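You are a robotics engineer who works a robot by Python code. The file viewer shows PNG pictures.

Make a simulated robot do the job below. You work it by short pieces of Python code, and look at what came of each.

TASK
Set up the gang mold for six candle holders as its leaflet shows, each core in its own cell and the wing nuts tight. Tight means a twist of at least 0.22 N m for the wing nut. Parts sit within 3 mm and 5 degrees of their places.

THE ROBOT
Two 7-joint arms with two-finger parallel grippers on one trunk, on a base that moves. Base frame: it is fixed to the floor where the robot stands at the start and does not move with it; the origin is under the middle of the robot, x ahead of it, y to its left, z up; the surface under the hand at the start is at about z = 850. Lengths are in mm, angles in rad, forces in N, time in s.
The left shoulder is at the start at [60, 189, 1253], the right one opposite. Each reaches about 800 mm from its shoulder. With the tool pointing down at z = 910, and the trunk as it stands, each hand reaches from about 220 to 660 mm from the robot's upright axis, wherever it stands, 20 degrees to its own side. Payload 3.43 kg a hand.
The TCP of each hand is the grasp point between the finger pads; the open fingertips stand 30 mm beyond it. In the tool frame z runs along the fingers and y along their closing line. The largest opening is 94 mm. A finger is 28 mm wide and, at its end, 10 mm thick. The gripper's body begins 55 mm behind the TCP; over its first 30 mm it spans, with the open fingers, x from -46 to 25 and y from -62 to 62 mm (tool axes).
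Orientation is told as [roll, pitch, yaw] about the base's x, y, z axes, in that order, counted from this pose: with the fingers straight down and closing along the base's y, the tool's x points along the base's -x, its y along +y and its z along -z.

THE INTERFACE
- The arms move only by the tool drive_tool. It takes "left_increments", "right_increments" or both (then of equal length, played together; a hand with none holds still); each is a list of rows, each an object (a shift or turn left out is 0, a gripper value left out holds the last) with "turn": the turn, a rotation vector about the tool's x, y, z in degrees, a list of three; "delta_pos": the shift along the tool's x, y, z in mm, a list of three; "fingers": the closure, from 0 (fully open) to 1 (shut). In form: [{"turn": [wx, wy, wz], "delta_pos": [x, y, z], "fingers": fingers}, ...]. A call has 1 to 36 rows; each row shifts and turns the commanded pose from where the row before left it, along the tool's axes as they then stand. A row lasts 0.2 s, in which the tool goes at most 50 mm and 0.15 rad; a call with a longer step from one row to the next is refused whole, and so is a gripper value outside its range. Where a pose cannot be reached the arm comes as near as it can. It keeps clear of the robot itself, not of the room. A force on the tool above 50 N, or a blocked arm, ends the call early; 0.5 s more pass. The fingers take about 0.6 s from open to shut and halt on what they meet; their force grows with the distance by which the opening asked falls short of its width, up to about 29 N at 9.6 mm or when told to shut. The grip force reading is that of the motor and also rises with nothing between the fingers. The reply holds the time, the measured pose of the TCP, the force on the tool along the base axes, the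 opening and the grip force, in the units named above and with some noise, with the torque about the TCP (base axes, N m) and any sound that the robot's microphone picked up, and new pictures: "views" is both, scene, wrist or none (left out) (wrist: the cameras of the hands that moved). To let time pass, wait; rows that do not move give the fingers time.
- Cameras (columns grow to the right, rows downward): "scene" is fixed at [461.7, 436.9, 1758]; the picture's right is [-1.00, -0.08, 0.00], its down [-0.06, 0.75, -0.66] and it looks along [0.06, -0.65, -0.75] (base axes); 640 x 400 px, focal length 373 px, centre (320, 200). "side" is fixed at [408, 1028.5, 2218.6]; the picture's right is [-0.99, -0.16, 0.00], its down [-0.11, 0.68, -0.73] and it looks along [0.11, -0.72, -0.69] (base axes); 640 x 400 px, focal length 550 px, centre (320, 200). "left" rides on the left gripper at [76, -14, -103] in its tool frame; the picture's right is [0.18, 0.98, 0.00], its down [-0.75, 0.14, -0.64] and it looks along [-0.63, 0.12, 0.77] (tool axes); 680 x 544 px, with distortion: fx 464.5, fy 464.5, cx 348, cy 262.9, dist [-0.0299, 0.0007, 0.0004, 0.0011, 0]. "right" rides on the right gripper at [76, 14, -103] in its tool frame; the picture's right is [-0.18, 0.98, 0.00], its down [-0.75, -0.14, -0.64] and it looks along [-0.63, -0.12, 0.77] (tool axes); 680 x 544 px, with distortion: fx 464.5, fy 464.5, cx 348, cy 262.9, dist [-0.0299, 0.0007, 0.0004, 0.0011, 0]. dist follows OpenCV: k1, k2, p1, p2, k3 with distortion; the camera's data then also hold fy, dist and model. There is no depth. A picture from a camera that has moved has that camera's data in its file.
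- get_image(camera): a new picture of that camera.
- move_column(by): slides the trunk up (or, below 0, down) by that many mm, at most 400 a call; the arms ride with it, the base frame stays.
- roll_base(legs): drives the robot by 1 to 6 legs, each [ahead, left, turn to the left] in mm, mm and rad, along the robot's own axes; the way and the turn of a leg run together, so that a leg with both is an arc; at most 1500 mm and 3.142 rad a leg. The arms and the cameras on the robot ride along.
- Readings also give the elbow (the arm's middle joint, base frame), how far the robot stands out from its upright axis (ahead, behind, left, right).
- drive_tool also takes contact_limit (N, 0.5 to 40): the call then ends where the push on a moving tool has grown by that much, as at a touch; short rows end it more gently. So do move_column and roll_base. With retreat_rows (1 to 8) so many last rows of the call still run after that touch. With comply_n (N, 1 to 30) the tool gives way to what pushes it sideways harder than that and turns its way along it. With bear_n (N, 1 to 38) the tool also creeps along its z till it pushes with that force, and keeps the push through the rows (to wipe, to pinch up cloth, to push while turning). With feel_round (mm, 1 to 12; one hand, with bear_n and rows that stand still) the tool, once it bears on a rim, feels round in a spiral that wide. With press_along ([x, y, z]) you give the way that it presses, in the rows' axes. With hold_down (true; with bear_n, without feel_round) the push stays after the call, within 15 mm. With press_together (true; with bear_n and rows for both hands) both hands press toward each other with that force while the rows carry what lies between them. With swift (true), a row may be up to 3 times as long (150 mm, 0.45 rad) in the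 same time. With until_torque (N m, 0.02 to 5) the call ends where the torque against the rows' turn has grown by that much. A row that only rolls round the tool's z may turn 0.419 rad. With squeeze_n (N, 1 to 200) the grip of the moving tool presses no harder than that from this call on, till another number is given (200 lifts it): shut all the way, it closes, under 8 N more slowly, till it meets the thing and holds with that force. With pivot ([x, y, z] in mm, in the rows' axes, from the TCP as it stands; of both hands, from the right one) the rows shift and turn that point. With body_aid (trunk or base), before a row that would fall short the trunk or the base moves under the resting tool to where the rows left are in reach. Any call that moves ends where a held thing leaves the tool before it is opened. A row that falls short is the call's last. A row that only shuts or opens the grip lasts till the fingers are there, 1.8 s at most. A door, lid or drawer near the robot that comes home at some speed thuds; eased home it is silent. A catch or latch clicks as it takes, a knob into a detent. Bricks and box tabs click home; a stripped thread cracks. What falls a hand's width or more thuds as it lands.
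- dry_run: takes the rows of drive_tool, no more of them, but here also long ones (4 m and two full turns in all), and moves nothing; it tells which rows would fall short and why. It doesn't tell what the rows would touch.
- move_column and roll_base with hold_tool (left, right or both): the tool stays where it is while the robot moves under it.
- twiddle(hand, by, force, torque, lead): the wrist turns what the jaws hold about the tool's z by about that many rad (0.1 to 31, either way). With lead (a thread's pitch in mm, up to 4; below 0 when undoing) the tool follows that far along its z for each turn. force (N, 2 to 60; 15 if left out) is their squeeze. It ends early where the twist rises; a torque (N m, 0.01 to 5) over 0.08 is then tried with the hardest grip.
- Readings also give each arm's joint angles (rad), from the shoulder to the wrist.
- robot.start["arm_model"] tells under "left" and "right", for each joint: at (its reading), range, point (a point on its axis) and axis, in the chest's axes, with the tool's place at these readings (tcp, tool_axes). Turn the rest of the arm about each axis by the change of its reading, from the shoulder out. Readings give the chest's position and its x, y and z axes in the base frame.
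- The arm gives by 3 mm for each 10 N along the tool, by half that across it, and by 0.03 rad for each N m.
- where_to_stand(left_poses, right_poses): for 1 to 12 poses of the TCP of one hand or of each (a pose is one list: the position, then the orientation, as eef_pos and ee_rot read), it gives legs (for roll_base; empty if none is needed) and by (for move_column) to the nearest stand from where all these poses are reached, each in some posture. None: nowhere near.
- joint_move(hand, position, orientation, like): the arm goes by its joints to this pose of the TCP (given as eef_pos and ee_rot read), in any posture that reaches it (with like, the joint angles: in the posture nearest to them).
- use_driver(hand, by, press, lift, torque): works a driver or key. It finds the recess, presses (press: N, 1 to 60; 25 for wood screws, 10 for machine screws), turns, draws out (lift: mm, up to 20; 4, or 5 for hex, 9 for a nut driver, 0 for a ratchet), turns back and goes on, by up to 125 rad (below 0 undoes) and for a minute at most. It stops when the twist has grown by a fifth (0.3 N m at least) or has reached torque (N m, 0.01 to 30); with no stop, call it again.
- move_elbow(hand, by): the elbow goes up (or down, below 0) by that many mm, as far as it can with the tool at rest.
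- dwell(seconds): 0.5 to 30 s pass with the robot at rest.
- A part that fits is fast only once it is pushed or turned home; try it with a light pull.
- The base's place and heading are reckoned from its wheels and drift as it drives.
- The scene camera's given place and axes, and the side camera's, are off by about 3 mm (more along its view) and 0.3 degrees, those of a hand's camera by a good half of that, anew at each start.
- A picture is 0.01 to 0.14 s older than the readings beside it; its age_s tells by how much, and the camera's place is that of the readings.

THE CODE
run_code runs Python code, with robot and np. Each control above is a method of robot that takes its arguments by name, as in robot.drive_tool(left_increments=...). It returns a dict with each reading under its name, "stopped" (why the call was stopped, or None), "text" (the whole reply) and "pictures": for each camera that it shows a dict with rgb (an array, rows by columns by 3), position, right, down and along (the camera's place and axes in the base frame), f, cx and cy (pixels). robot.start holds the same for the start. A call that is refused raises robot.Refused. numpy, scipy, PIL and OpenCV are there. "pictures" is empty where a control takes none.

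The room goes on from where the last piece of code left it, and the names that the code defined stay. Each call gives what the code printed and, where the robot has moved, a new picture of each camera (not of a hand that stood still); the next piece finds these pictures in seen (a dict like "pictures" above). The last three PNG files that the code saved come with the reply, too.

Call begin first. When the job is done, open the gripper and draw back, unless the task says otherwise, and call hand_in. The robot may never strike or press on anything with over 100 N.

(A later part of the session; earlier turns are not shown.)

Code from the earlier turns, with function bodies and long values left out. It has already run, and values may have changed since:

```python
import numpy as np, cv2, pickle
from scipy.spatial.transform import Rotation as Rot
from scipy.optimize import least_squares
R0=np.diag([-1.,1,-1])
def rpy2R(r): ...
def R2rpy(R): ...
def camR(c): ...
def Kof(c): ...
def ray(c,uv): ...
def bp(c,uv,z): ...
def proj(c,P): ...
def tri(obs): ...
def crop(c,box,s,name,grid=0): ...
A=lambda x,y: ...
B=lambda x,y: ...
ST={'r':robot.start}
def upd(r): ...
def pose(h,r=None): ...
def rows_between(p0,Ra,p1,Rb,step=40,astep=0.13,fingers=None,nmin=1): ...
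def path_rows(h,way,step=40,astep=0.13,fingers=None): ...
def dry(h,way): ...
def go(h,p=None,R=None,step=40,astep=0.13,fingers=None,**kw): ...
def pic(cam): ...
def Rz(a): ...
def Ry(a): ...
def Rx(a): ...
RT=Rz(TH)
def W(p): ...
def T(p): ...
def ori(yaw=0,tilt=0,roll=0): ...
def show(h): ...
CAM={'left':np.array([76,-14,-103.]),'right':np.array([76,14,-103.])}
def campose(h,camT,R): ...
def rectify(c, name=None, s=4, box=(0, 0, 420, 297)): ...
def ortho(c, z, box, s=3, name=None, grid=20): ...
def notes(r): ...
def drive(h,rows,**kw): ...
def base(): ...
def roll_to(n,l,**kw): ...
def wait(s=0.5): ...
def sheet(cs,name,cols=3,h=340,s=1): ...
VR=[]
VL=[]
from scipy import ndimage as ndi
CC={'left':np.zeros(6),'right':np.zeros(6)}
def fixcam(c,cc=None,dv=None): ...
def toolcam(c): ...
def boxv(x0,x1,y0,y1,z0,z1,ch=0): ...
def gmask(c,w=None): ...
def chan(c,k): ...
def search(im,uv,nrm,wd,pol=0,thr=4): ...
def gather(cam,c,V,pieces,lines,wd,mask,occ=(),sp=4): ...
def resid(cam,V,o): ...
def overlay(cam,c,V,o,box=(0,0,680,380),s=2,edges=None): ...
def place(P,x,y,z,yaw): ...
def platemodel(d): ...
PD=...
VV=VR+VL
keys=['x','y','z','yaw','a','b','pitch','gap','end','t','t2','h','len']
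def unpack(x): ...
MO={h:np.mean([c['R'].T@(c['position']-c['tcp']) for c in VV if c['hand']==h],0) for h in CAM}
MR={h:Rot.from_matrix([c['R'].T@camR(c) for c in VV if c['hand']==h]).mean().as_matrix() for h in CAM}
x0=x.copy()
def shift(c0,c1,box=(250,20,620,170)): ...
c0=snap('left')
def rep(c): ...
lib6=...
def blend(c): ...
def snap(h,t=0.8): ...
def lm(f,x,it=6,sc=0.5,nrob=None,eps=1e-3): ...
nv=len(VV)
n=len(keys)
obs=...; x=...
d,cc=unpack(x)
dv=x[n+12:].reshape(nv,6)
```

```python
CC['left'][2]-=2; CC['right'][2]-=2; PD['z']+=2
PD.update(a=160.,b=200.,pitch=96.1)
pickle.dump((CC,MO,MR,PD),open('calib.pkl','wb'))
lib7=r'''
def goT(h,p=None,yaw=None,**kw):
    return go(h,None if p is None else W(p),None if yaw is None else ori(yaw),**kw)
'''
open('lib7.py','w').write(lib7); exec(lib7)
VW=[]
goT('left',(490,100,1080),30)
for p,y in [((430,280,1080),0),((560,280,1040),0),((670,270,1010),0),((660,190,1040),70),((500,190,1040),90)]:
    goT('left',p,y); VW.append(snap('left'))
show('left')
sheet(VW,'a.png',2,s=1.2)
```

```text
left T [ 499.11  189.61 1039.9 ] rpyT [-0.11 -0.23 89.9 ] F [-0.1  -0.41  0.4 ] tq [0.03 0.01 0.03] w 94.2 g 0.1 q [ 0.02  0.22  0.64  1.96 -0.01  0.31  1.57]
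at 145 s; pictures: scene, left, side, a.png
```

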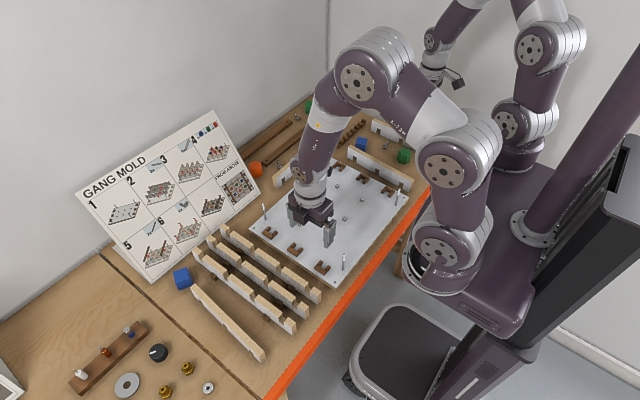

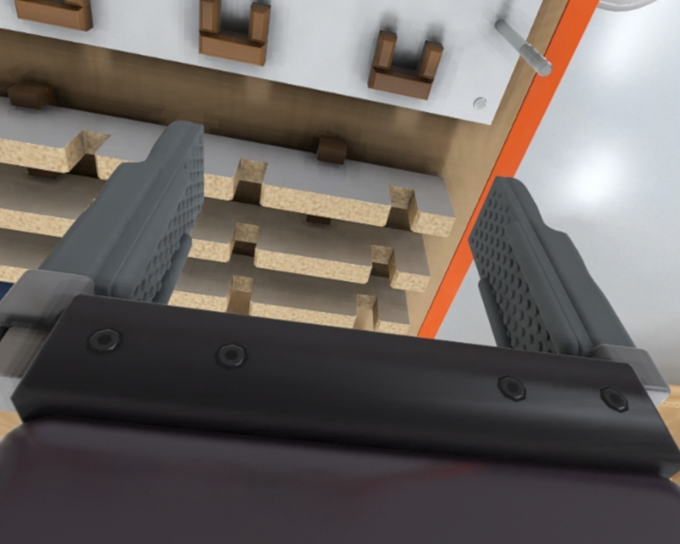

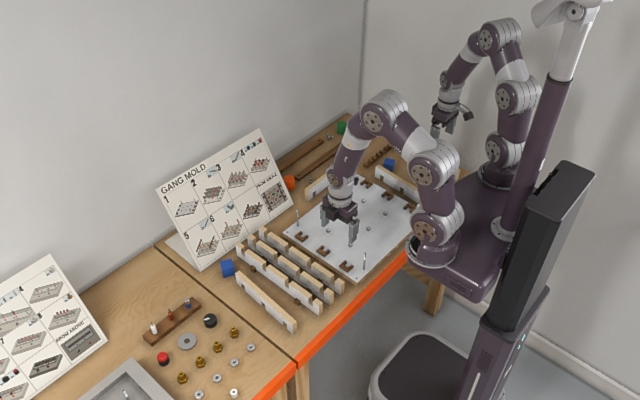

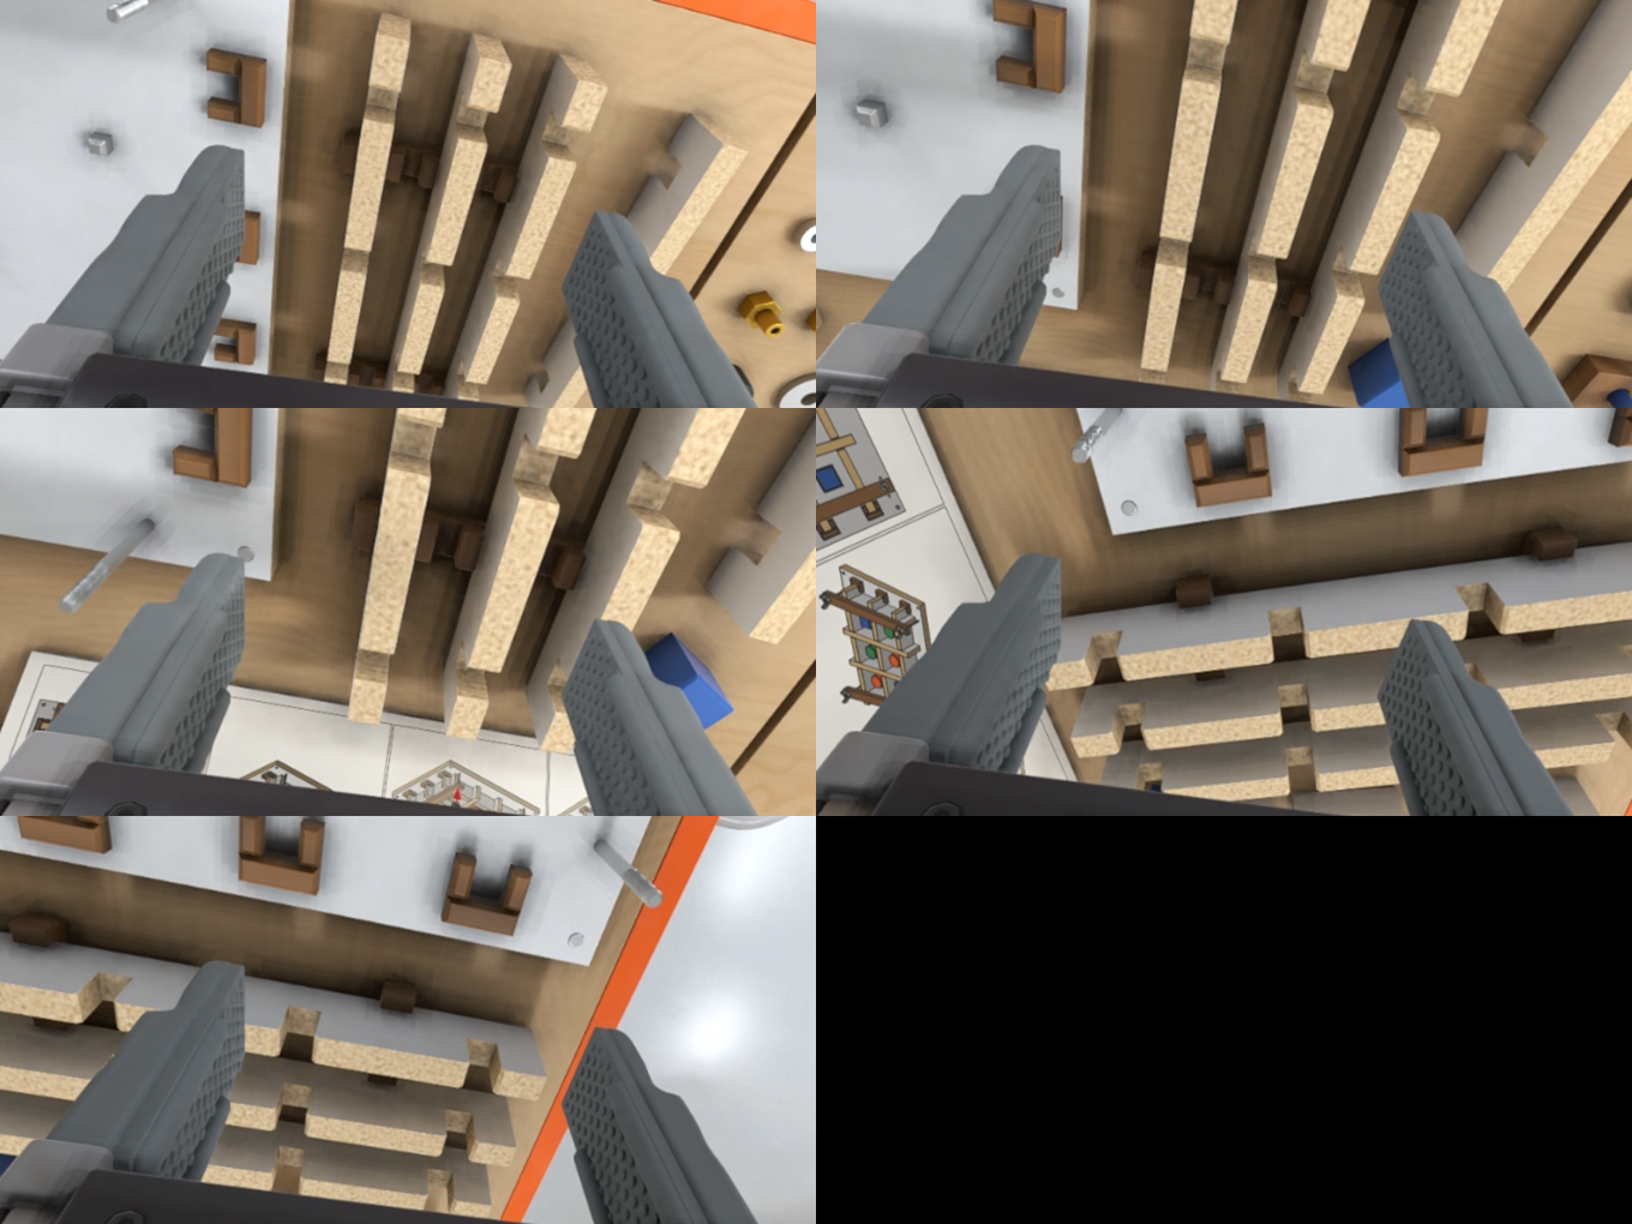

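```python
lib8=r'''
_search1=search if search.__name__=='search' else _search1
def search2(im,uv,nrm,wd,pol=0,thr=4):
    if im.ndim==2: return _search1(im,uv,nrm,wd,pol,thr)
    s=np.arange(-wd-1.5,wd+1.51,0.25); tg=np.c_[-nrm[:,1],nrm[:,0]]; g=0
    for k in range(3):
        pr=0
        for o in (-1.5,0,1.5):
            q=uv[:,None]+s[None,:,None]*nrm[:,None]+o*tg[:,None]
            pr=pr+ndi.map_coordinates(im[...,k],[q[...,1],q[...,0]],order=1,mode='nearest')/3
        g=g+(ndi.gaussian_filter1d(pr,2.5,axis=1,order=1)*4)**2
    g=np.sqrt(g/3)
    k=np.argmax((g*(1-0.3*(s/(wd+1.5))**2))[:,4:-4],1)+4; i=np.arange(len(uv))
    for _ in range(3):
        k=np.clip(k+(g[i,np.minimum(k+1,len(s)-1)]>g[i,k])-1*(g[i,k-1]>g[i,k]),2,len(s)-3)
    a,b,cc=g[i,k-1],g[i,k],g[i,k+1]
    off=s[k]+0.25*np.clip(0.5*(a-cc)/np.minimum(a-2*b+cc,-1e-6),-1,1)
    return uv+off[:,None]*nrm,(b>thr)&(np.abs(off)<=wd+0.3)
search=search2
_chan1=chan if chan.__name__=='chan' else _chan1
def chan2(c,k):
    if k=='C':
        if '_C' not in c: c['_C']=c['rgb'].astype(np.float32)
        return c['_C']
    return _chan1(c,k)
chan=chan2
def poseM(d):
    return Rz(d['yaw'])@Ry(d.get('pit',0))@Rx(d.get('rol',0)), np.array([d['x'],d['y'],d['z']])
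def wallmodel(d,eye=None,tool=False):
    """origin: middle of the top face; x along the wall"""
    M,t=poseM(d)
    if not tool: M=RT@M; t=W(t)
    else: M=R0@M; t=R0@t
    V=[];lines=[]
    def v(*p): V.append(p); return len(V)-1
    L=d['L']/2; h=d['th']/2; H=d['H']; nw=d['nw']/2; nd=d['nd']; ch=3.0
    long_=d['kind']=='long'
    ns=np.array([-1.5,-.5,.5,1.5] if long_ else [-1,0,1])*d['pitch']
    e=np.array([0,1e3,1e3]) if eye is None else M.T@(eye-t)
    segs=list(zip(np.r_[-L,ns+nw],np.r_[ns-nw,L]))
    tops=[(a+ch+1,b-ch-1) for a,b in segs] if long_ else [(-L+2,L-2)]
    bots=[(-L+4,L-4)] if long_ else [(a+ch+1,b-ch-1) for a,b in segs]
    for s in (1,-1):
        face=s*e[1]>h+d.get('fm',12)
        for a,b in tops:
            i,j,k=v(a,s*h,0),v(b,s*h,0),v(0,0,0)
            if face: lines.append((i,j,k,'RB',-1,(0,)))
            elif s*e[1]<h: lines.append((i,j,k,'C',0,(0,)))
        for a,b in bots:
            i,j,k=v(a,s*h,-H),v(b,s*h,-H),v(0,s*h,0)
            if face and d.get('bot',1): lines.append((i,j,k,'B',-1,(0,)))
        z0,z1,zb=(-ch-1,-nd+1,-nd) if long_ else (-H+ch+1,-H+nd-1,-H+nd)
        for n in ns:
            for u in (1,-1):
                i,j,k=v(n+u*nw,s*h,z0),v(n+u*nw,s*h,z1),v(n+u*20,s*h,z0)
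                if face: lines.append((i,j,k,'nRB',1,(0,)))
            i,j,k=v(n-nw+1,s*h,zb),v(n+nw-1,s*h,zb),v(n,s*h,zb+(-5 if long_ else 5))
            if face: lines.append((i,j,k,'nRB',1,(0,)))
        for u in (1,-1):
            i,j,k=v(u*L,s*h,-4),v(u*L,s*h,-H+4),v(0,s*h,-4)
            if face: lines.append((i,j,k,'nRB',1,(0,)))
    for u in (1,-1):
        i,j,k=v(u*L,-h+1,0),v(u*L,h-1,0),v(0,0,0)
        if u*e[0]<L and d.get('ends',1): lines.append((i,j,k,'C',0,(0,)))
    i0=len(V); V+=[tuple(p) for p in boxv(-L,L,-h,h,-H,0)]
    return np.array(V)@M.T+t,[(list(range(i0,i0+8)),None,0)],lines
def plateM(d,eye=None): return platemodel(d)
def join(parts):
    Vs=[];P=[];Ln=[];n=0
    for V,pc,ln in parts:
        m=len(P)
        P+=[([i+n for i in idx],ch,pol) for idx,ch,pol in pc]
        for a,b,k,ch,pol,*own in ln:
            k=k+n if np.isscalar(k) else [q+n for q in k]
            Ln.append((a+n,b+n,k,ch,pol)+((tuple(q+m for q in own[0]),) if own else ()))
        Vs.append(V); n+=len(V)
    return np.vstack(Vs),P,Ln
def fit(views,objs,free,wds=(6,4,2.5,2),sig=(0.6,0.07),prior=None,tool=False,verbose=True,sp=4):
    """objs: {name:(modelfn,dict)}; free: list of (names,key)"""
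    D={k:dict(v[1]) for k,v in objs.items()}
    free=[((a,) if isinstance(a,str) else a,k) for a,k in free]
    n=len(free); nv=len(views) if sig else 0
    x=np.r_[[D[a[0]][k] for a,k in free],np.zeros(6*nv)]; xi=x.copy()
    def setx(x):
        for (a,k),v in zip(free,x):
            for q in a: D[q][k]=float(v)
    def cam(i,x): return toolcam(views[i]) if tool else fixcam(views[i],None,x[n+6*i:n+6*i+6] if sig else None)
    cache={}
    def verts(x):
        setx(x); out=[]
        for k in objs:
            key=(k,tuple(v for v in D[k].values() if isinstance(v,float)))
            if key not in cache: cache[key]=objs[k][0](D[k],None,**({'tool':True} if tool else {}))[0]
            out.append(cache[key])
        return np.vstack(out)
    for wd in wds:
        setx(x); obs=[]
        for i,c in enumerate(views):
            cm=cam(i,x); V,pc,ln=join([objs[k][0](D[k],cm['position'],**({'tool':True} if tool else {})) for k in objs])
            obs.append(gather(cm,c,V,pc,ln,wd,c['mask'],sp=sp))
        N=sum(map(len,obs))
        def f(x):
            V=verts(x); out=[resid(cam(i,x),V,o) for i,o in enumerate(obs)]
            if sig: out.append((x[n:].reshape(nv,6)/np.r_[[sig[0]]*3,[sig[1]]*3]).ravel()*0.7)
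            out.append(np.array([(x[i]-xi[i])/(prior or {}).get(k,30.) for i,(a,k) in enumerate(free)]))
            return np.concatenate(out)
        x,r,sd=lm(f,x,2,max(0.4,wd/6),N)
    setx(x); V=verts(x)
    if verbose:
        print('N',N,'med',round(float(np.median(np.abs(r[:N]))),2),' '.join('%s.%s=%.2f(%.2f)'%(a[0],k,v,s) for (a,k),v,s in zip(free,x,sd)))
        if sig and verbose>1: print(x[n:].reshape(nv,6))
    return dict(D=D,cams=[cam(i,x) for i in range(len(views))],V=V,obs=obs,views=views,dv=x[n:].reshape(nv,6),med=float(np.median(np.abs(r[:N]))),N=N)
def showfit(F,name,idx=None,cols=2,s=1.2,box=(0,0,680,370)):
    idx=range(len(F['views'])) if idx is None else idx
    sheet([overlay(F['cams'][i],F['views'][i],F['V'],F['obs'][i],box,s) for i in idx],name,cols)
def fr(name,keys): return [(name,k) for k in keys.split()]
'''
open('lib8.py','w').write(lib8); exec(lib8)
sheet([ortho(fixcam(VW[i]),z,(390,790,220,400),2.2) for z in (900,906) for i in (1,4)],'a.png',4)
```

```text
at 145 s; pictures: a.png
```

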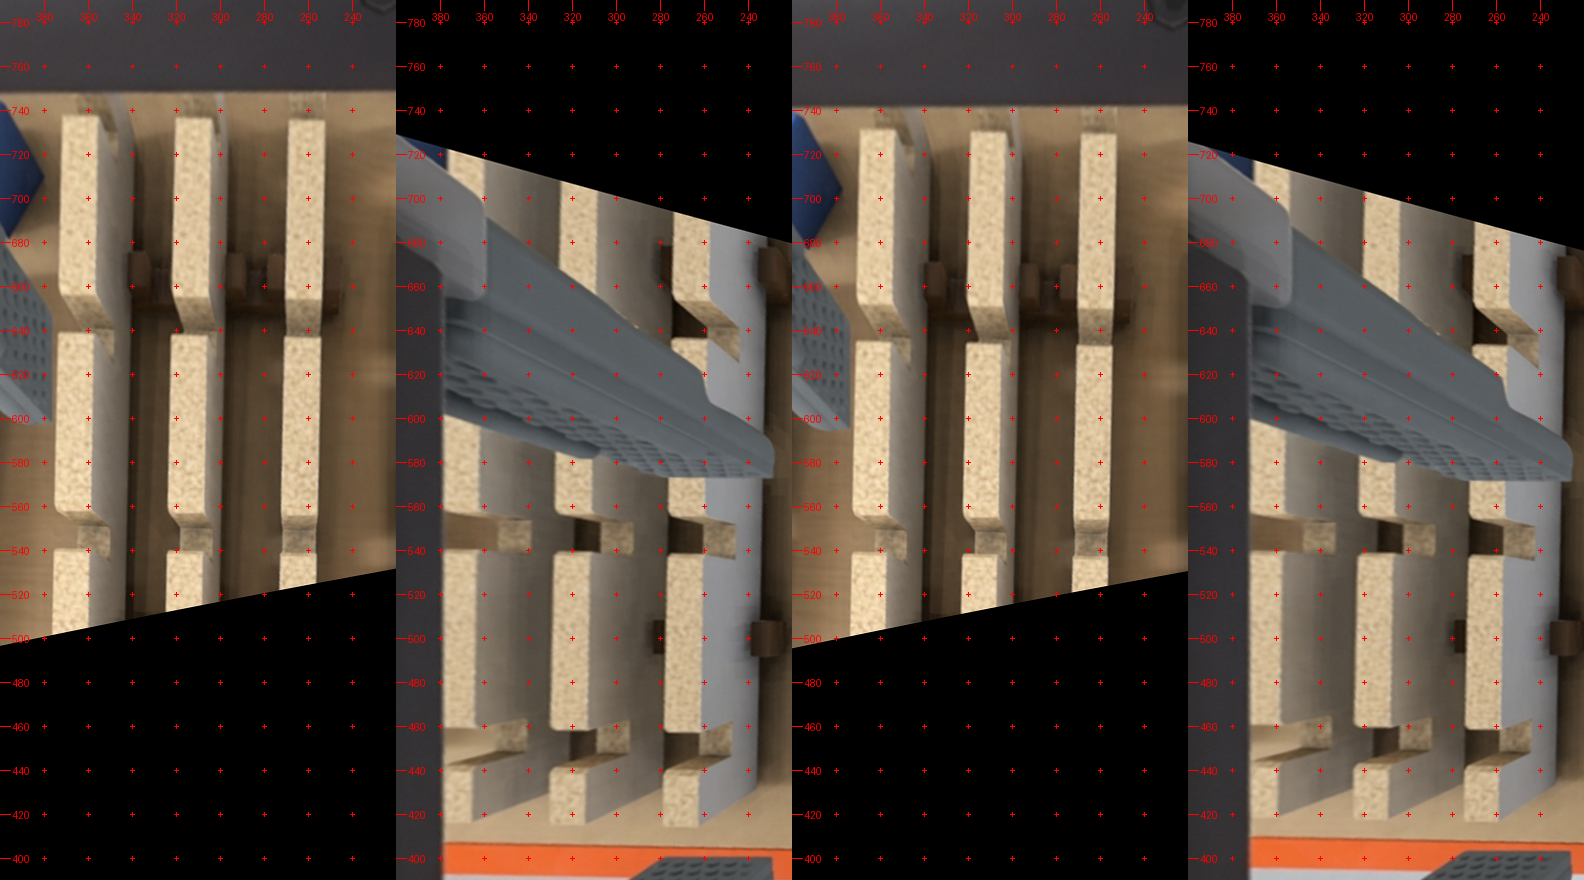

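```python
LW=dict(kind='long',L=355.,th=16.,H=50.,nw=17.,nd=25.,pitch=96.,z=906.,yaw=-1.1,pit=0.,rol=0.)
objs={'P':(plateM,PD),'a':(wallmodel,dict(LW,x=594.,y=263.)),'b':(wallmodel,dict(LW,x=595.,y=312.,bot=0)),'c':(wallmodel,dict(LW,x=596.,y=361.,bot=0))}
abc=('a','b','c')
F=fit(VW,objs,[(o,k) for o in abc for k in ('x','y','yaw')]+[(abc,k) for k in 'z L th H nw nd'.split()],verbose=2)
showfit(F,'a.png')
```

```text
N 2133 med 0.12 a.x=594.49(0.09) a.y=263.88(0.08) a.yaw=-1.11(0.03) b.x=595.39(0.13) b.y=313.96(0.13) b.yaw=-1.15(0.03) c.x=596.33(0.16) c.y=363.94(0.19) c.yaw=-1.12(0.05) a.z=906.98(0.19) a.L=354.22(0.33) a.th=15.92(0.05) a.H=49.97(0.20) a.nw=16.65(0.11) a.nd=25.18(0.26)
[[-0.38  0.4  -0.23  0.04  0.04  0.01]
 [ 0.69  0.59 -0.39  0.02 -0.03 -0.01]
 [ 0.5   0.06 -0.35  0.05 -0.05  0.05]
 [ 0.16  1.02 -0.5   0.06  0.02 -0.  ]
 [ 0.54  0.99  0.06  0.01  0.02 -0.01]]
at 145 s; pictures: a.png
```

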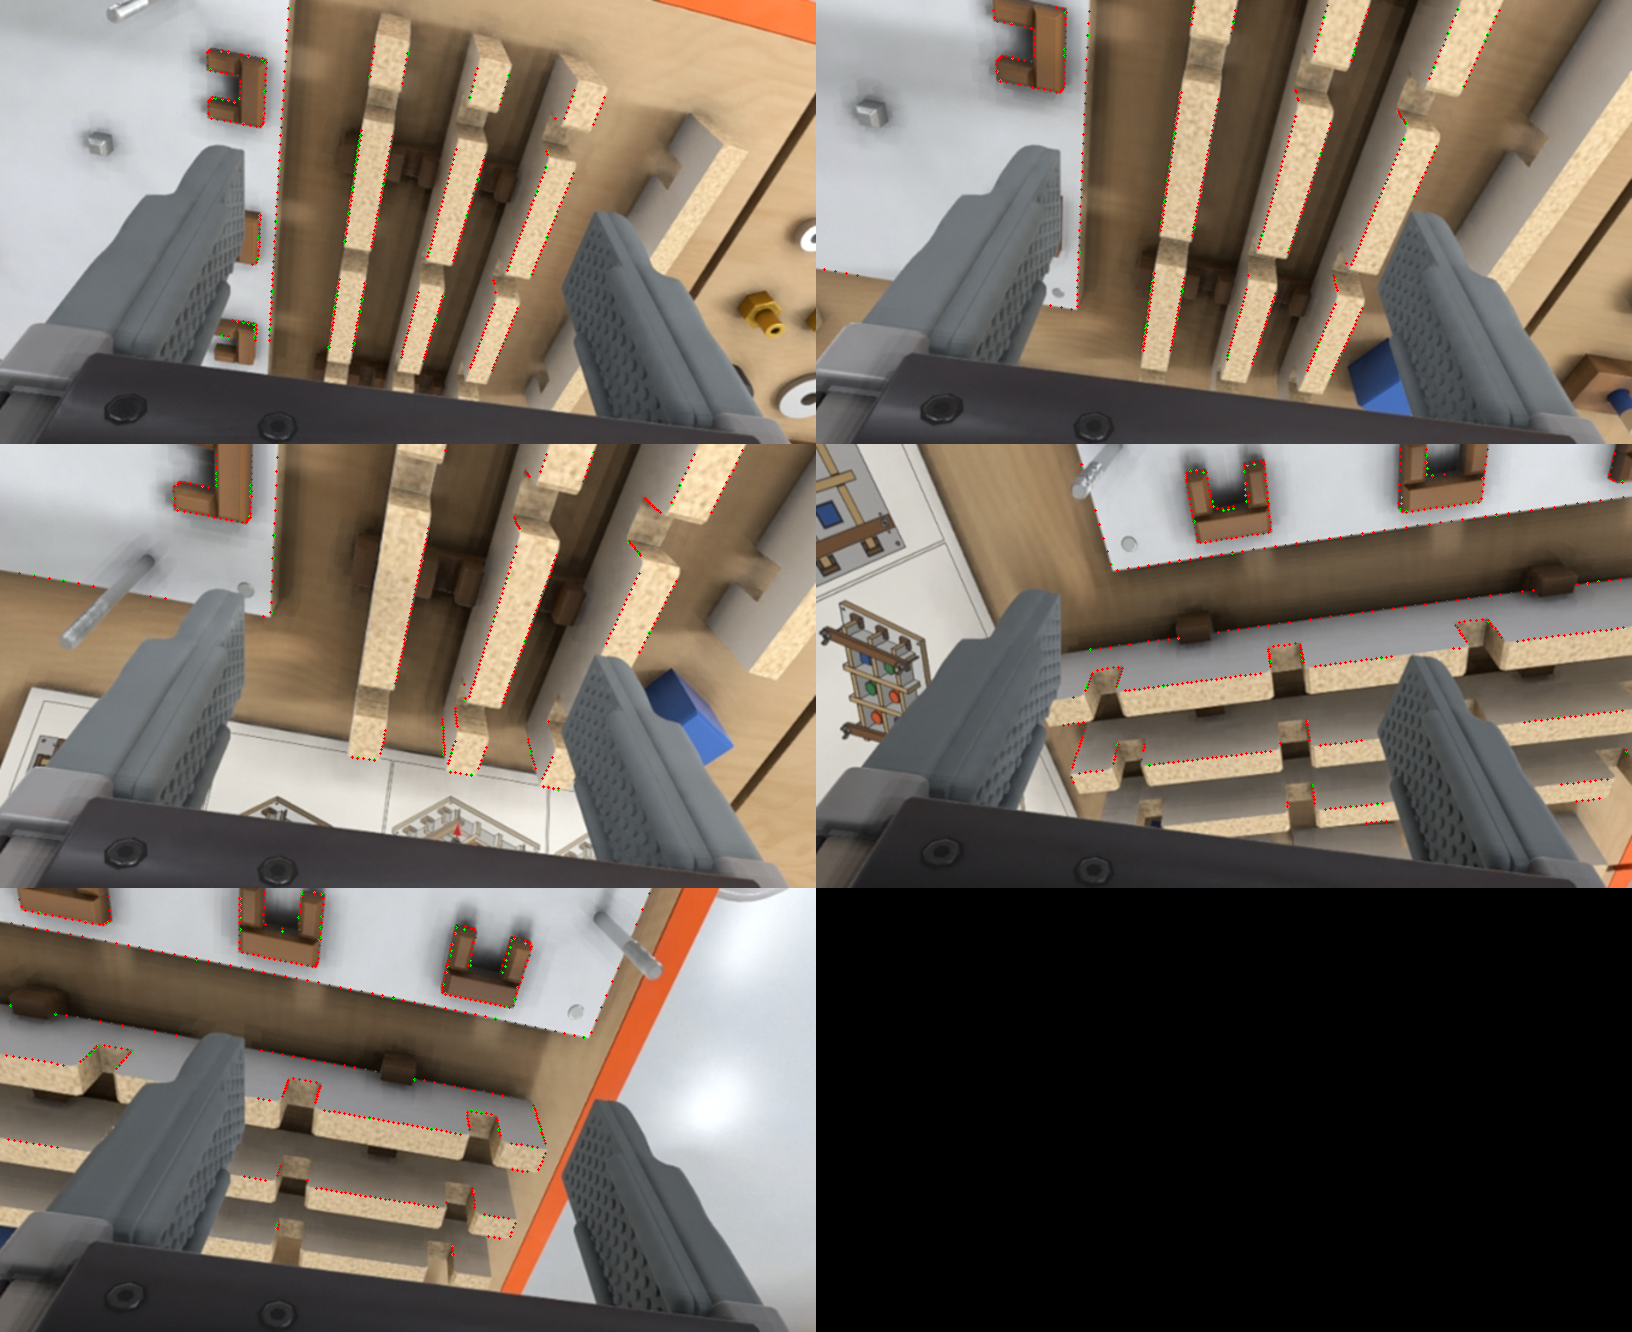

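```python
LW.update(L=354.5,nw=16.8,z=907.)
LWS={k:dict(F['D'][k]) for k in abc}
lib9=r'''
CMD={h:pose(h) for h in CAM}
def resync(h=None):
    for k in ([h] if h else CAM): CMD[k]=pose(k)
def path_rows(h,way,step=40,astep=0.13,fingers=None):
    p,R=CMD[h]; rows=[]
    for q,Q in way:
        q=p if q is None else np.array(q,float); Q=R if Q is None else Q
        rows+=rows_between(p,R,q,Q,step,astep,fingers); p,R=q,Q
    return rows
def drive(h,rows,**kw):
    for i in range(0,len(rows),36):
        p,R=CMD[h]; p=p.copy()
        for row in rows[i:i+36]:
            p=p+R@np.array(row.get('delta_pos',[0,0,0]),float); R=R@Rot.from_rotvec(np.radians(row.get('turn',[0,0,0]))).as_matrix()
        r=upd(robot.drive_tool(**{h+'_increments':rows[i:i+36]},**kw)); notes(r)
        pm,Rm=pose(h); rv=Rot.from_matrix(R.T@Rm).as_rotvec()
        short='out of reach' in r['text']
        if r['stopped'] or short or np.linalg.norm(pm-p)>5 or np.linalg.norm(rv)>0.015 or any(k in kw for k in ('comply_n','bear_n')): CMD[h]=(pm,Rm)
        else:
            mv=sum(np.linalg.norm(x.get('delta_pos',[0,0,0])) for x in rows[i:i+36]); g=0.25 if mv>15 else 0.0
            CMD[h]=(p+g*(pm-p),R@Rot.from_rotvec(g*rv).as_matrix())
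        if r['stopped']: print('STOP:',r['stopped']); break
        if short: raise RuntimeError('fell short')
    return r
def rel(h,d=(0,0,0),dyaw=0,dR=None,**kw):
    p,R=CMD[h]; Q=Rz(dyaw)@R
    if dR is not None: Q=dR@Q
    return go(h,p+W(d),Q,**kw)
def grip(h,w=None,n=1,**kw):
    f=1.0 if w is None else float(np.clip(1-w/94.,0,1))
    return drive(h,[{'fingers':f}]*n,**kw)
def roll_to(n,l,**kw):
    b=base(); d=Rz(-b[2])@np.array([n-b[0],l-b[1],0])
    r=upd(robot.roll_base(legs=[[float(d[0]),float(d[1]),0.0]],**kw)); notes(r); wait(0.8); resync(); print('base',base(),r['stopped']); return r
def truetool(F,i=-1):
    c=F['views'][i]; dv=F['dv'][i]
    R=Rot.from_rotvec(np.radians(W(dv[3:]))).as_matrix()@c['R']
    return T(c['tcp'])+dv[:3],R
def rpyT(R): return np.degrees(R2rpy(RT.T@R))
def force(h,t=0.6):
    r=wait(t); return T(r[h+'_wrist_force']),T(r[h+'_torque'])
'''
open('lib9.py','w').write(lib9); exec(lib9)
w=LWS['a']
goT('left',(w['x'],w['y'],1010),w['yaw'])
grip('left',36)
goT('left',(w['x'],w['y'],952),w['yaw'])
c=snap('left'); show('left')
F=fit([c],{k:(wallmodel,LWS[k]) for k in abc}|{'P':(plateM,PD)},[],verbose=2)
p,R=truetool(F); print(p,rpyT(R)); showfit(F,'a.png',cols=1,s=2)
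```

```text
left T [594.08 264.92 951.4 ] rpyT [ 0.06  0.06 -0.86] F [ 0.06 -0.67  0.5 ] tq [-0.01  0.    0.  ] w 35.5 g 0.0 q [ 0.21  0.68  0.57  1.49  0.    0.4  -0.21]
N 352 med 0.17 
[[ 0.08 -0.36 -0.18 -0.03  0.07  0.01]]
[594.44 264.2  951.38] [-0.01  0.13 -0.87]
at 150 s; pictures: scene, left, side, a.png
```

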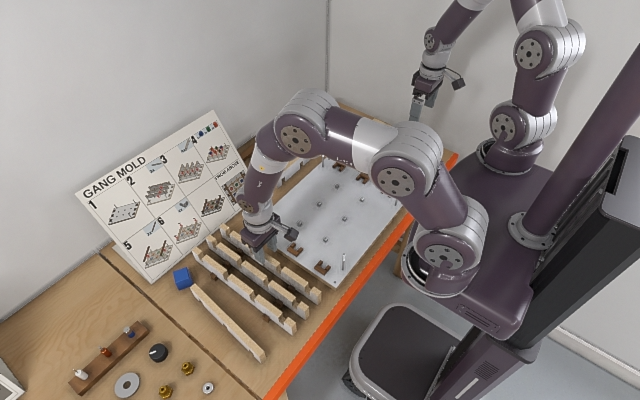

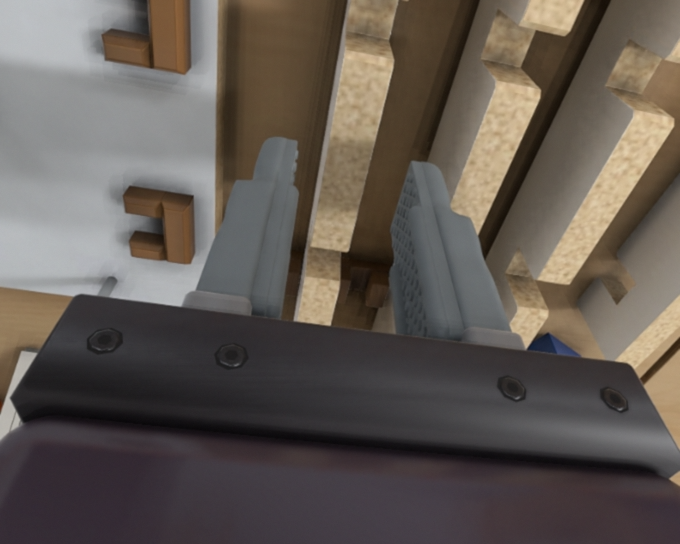

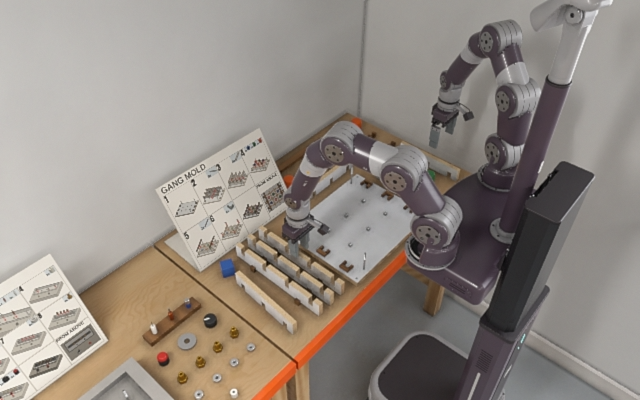

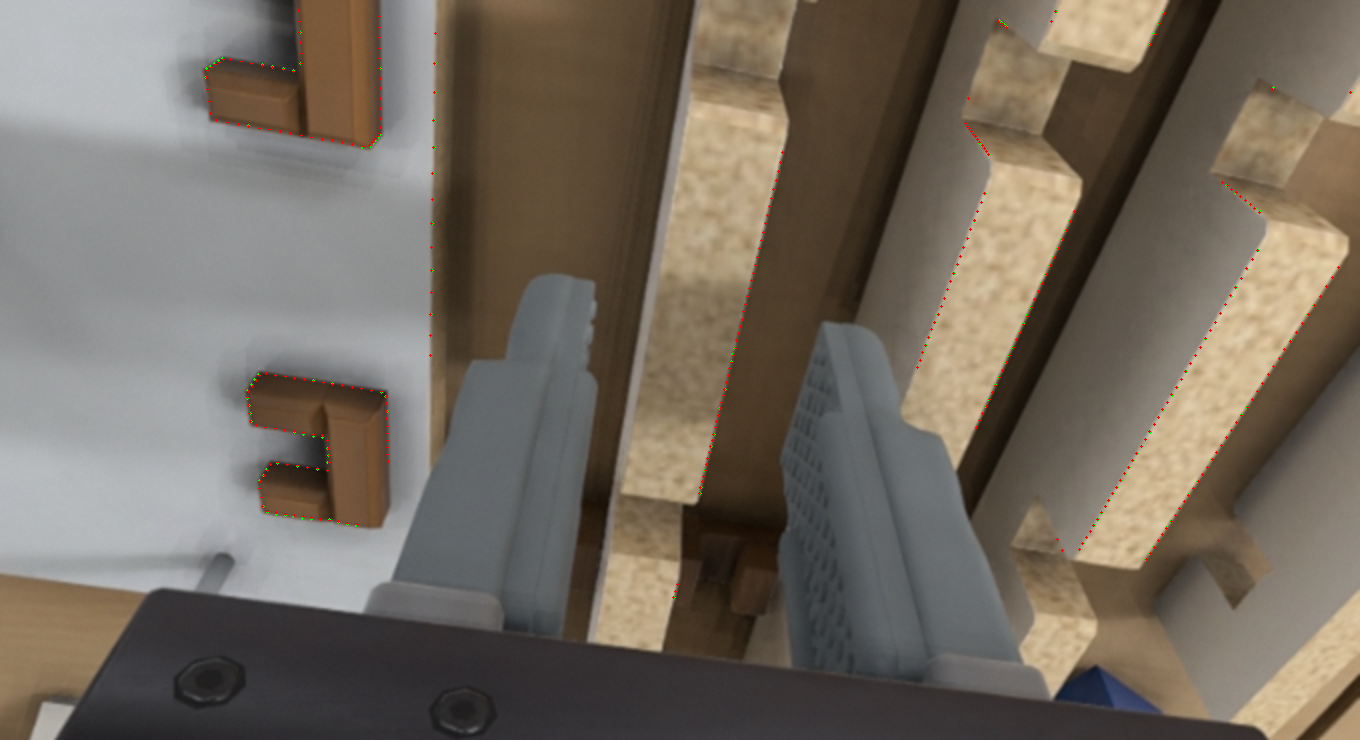

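```python
f0=force('left',1.0); print(f0)
rel('left',(w['x']-p[0],w['y']-p[1],910-p[2]),w['yaw']-rpyT(R)[2],step=15,contact_limit=6)
c=snap('left')
F=fit([c],{k:(wallmodel,LWS[k]) for k in abc}|{'P':(plateM,PD)},[],verbose=2)
p,R=truetool(F); print(p,rpyT(R)); PG=(p,R)
grip('left',None,squeeze_n=200); print(force('left')); show('left')
rel('left',(0,0,8),step=4); print(force('left')); show('left')
rel('left',(0,0,40),step=10); print(force('left')); show('left')
cH=snap('left'); crop(cH,(150,0,550,350),3,'a.png',20)
```

```text
(array([-0.07, -0.27,  0.  ]), array([-0.02,  0.03,  0.01]))
N 332 med 0.2 
[[ 0.35 -0.13 -0.72 -0.04  0.02  0.01]]
[594.16 264.4  910.32] [-0.06  0.11 -0.9 ]
(array([0.42, 0.84, 0.1 ]), array([ 0.  ,  0.  , -0.01]))
left T [594.58 264.87 910.  ] rpyT [-0.06  0.06 -1.03] F [0.42 0.84 0.1 ] tq [ 0.    0.   -0.01] w 20.2 g 28.5 q [ 0.21  0.8   0.59  1.41  0.    0.34 -0.21]
(array([-0.23,  0.56, -1.3 ]), array([ 0.01, -0.01,  0.  ]))
left T [592.46 263.93 917.6 ] rpyT [ 0.    0.29 -0.86] F [-0.23  0.56 -1.3 ] tq [ 0.01 -0.01  0.  ] w 20.2 g 29.2 q [ 0.2   0.78  0.59  1.43  0.    0.35 -0.21]
(array([ 0. ,  0. , -2.2]), array([-0.02,  0.01,  0.03]))
left T [594.61 262.31 958.9 ] rpyT [ 0.    0.29 -0.86] F [ 0.   0.  -2.2] tq [-0.02  0.01  0.03] w 20.2 g 29.0 q [ 0.2   0.67  0.57  1.5   0.    0.41 -0.21]
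at 159 s; pictures: scene, left, side, a.png
```

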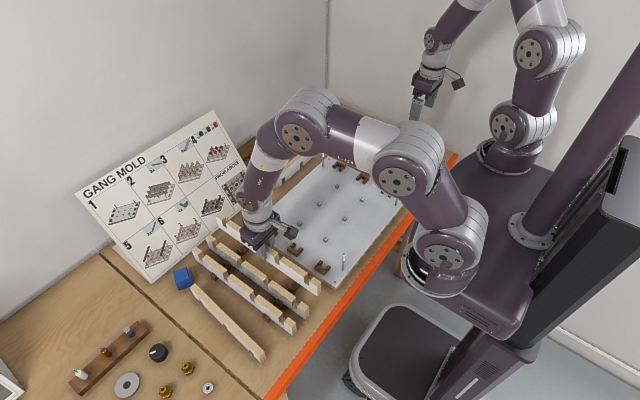

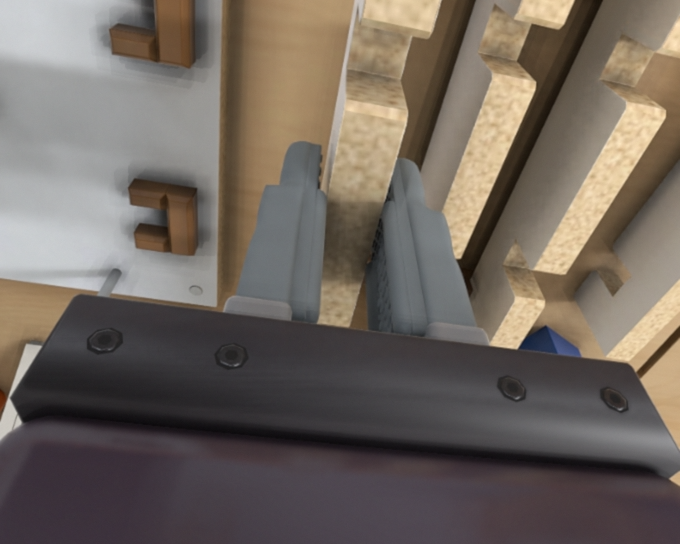

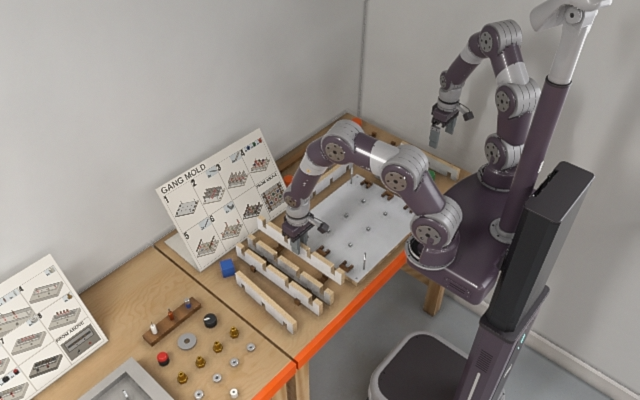

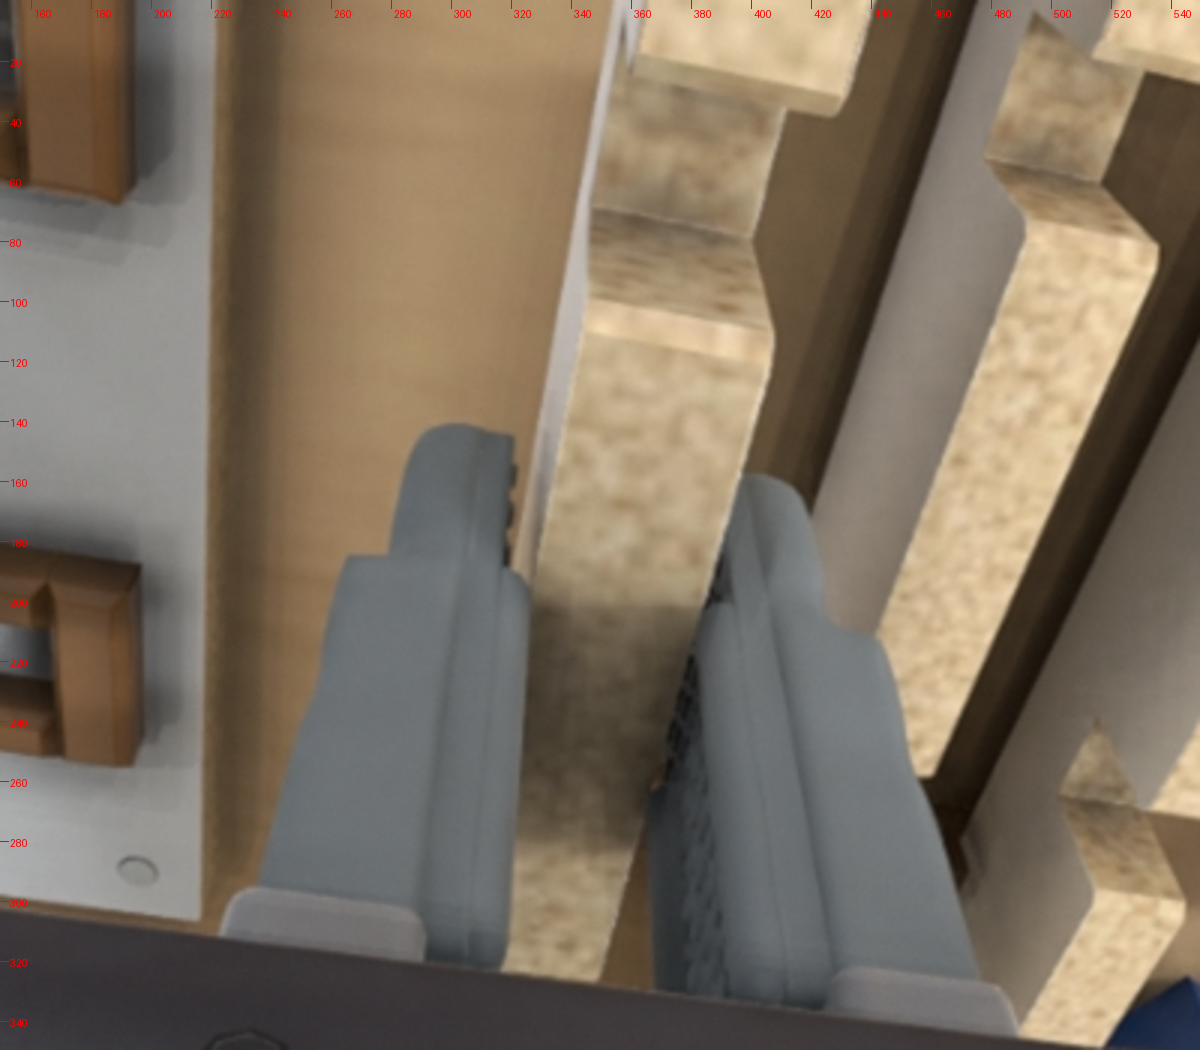

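```python
def PL(x,y,z=0): return place([[x,y,z]],PD['x'],PD['y'],PD['z'],PD['yaw'])[0]
goT('left',(592,262,1035),-1,step=20)
goT('left',(570,150,1035),-20,step=20,astep=0.08)
goT('left',(570,30,1035),-91.1,step=20,astep=0.08)
cH2=snap('left'); show('left')
R=ori(90,35); p=campose('right',[570,-330,1100],R); print(T(p))
print(dry('right',[(W([480,-330,1120]),ori(60,10)),(p-W([0,50,-20]),R)]))
crop(cH2,(150,0,550,350),3,'a.png',20)
```

```text
left T [ 570.67   28.61 1035.4 ] rpyT [  0.11  -0.11 -90.98] F [-0.22 -0.02 -1.6 ] tq [ 0.   -0.02 -0.03] w 20.2 g 28.9 q [-0.39  0.48  0.52  1.59  0.    0.56 -1.19]
[ 584.   -208.67 1059.22]
right hand would fall short: row 15 (row 15: joint 6 at its end (1 is at the shoulder); short by 8.0 mm and 0.035 rad; another posture of the arm reaches the last pose; with body_aid the robot looks for a place from which the rows are in reach)
at 167 s; pictures: scene, left, side, a.png
```

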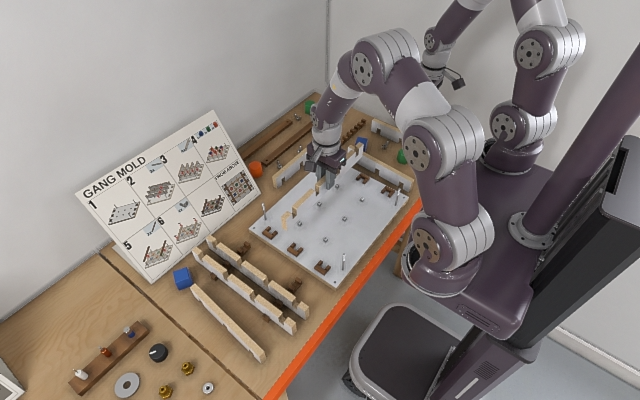

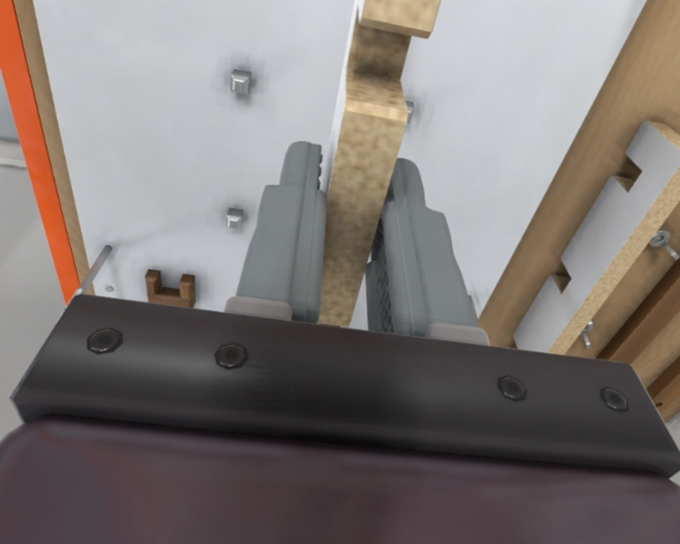

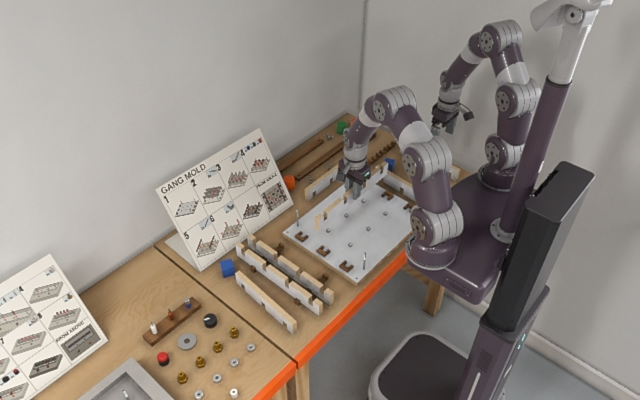

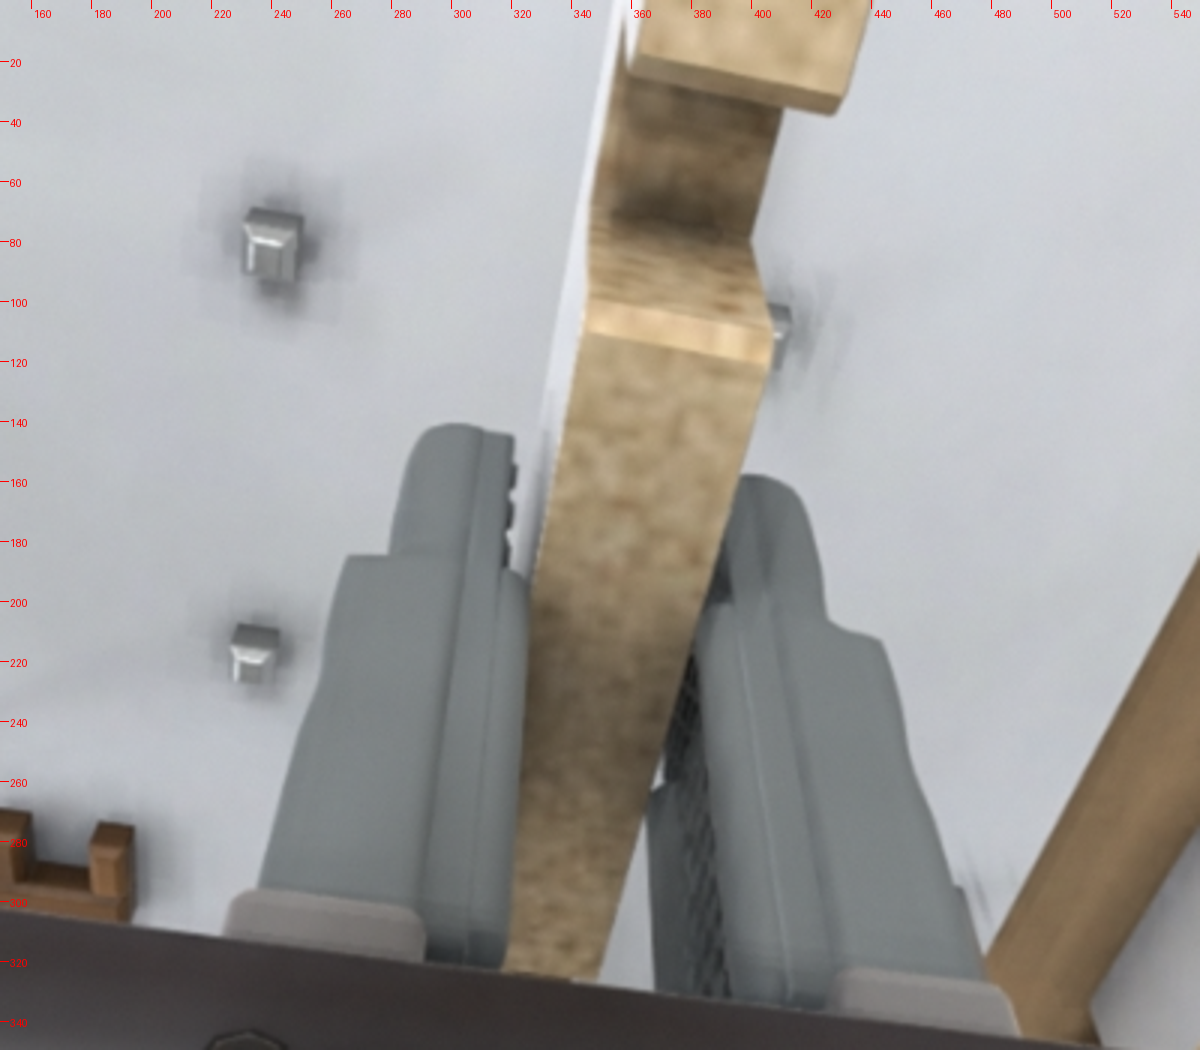

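```python
tg=PL(96.1,0); print(tg)
goT('left',(tg[0],tg[1],1020),PD['yaw']-90,step=20)
goT('left',(tg[0],tg[1],941),PD['yaw']-90,step=15,contact_limit=5)
goT('right',(560,-260,1060),45)
goT('right',(610,-190,1010),50); c1=snap('right')
goT('right',(660,-190,1010),90); c2=snap('right')
c3=snap('left'); show('left')
sheet([c1,c2,c3],'a.png',2,s=1.2)
```

```text
[655.56   7.46 868.02]
left T [655.02   7.7  942.1 ] rpyT [  0.11  -0.23 -90.98] F [-0.18  0.48 -2.3 ] tq [ 0.02  0.02 -0.04] w 20.2 g 29.0 q [-0.36  0.97  0.4   1.13  0.    0.64 -1.22]
at 179 s; pictures: scene, right, left, side, a.png
```

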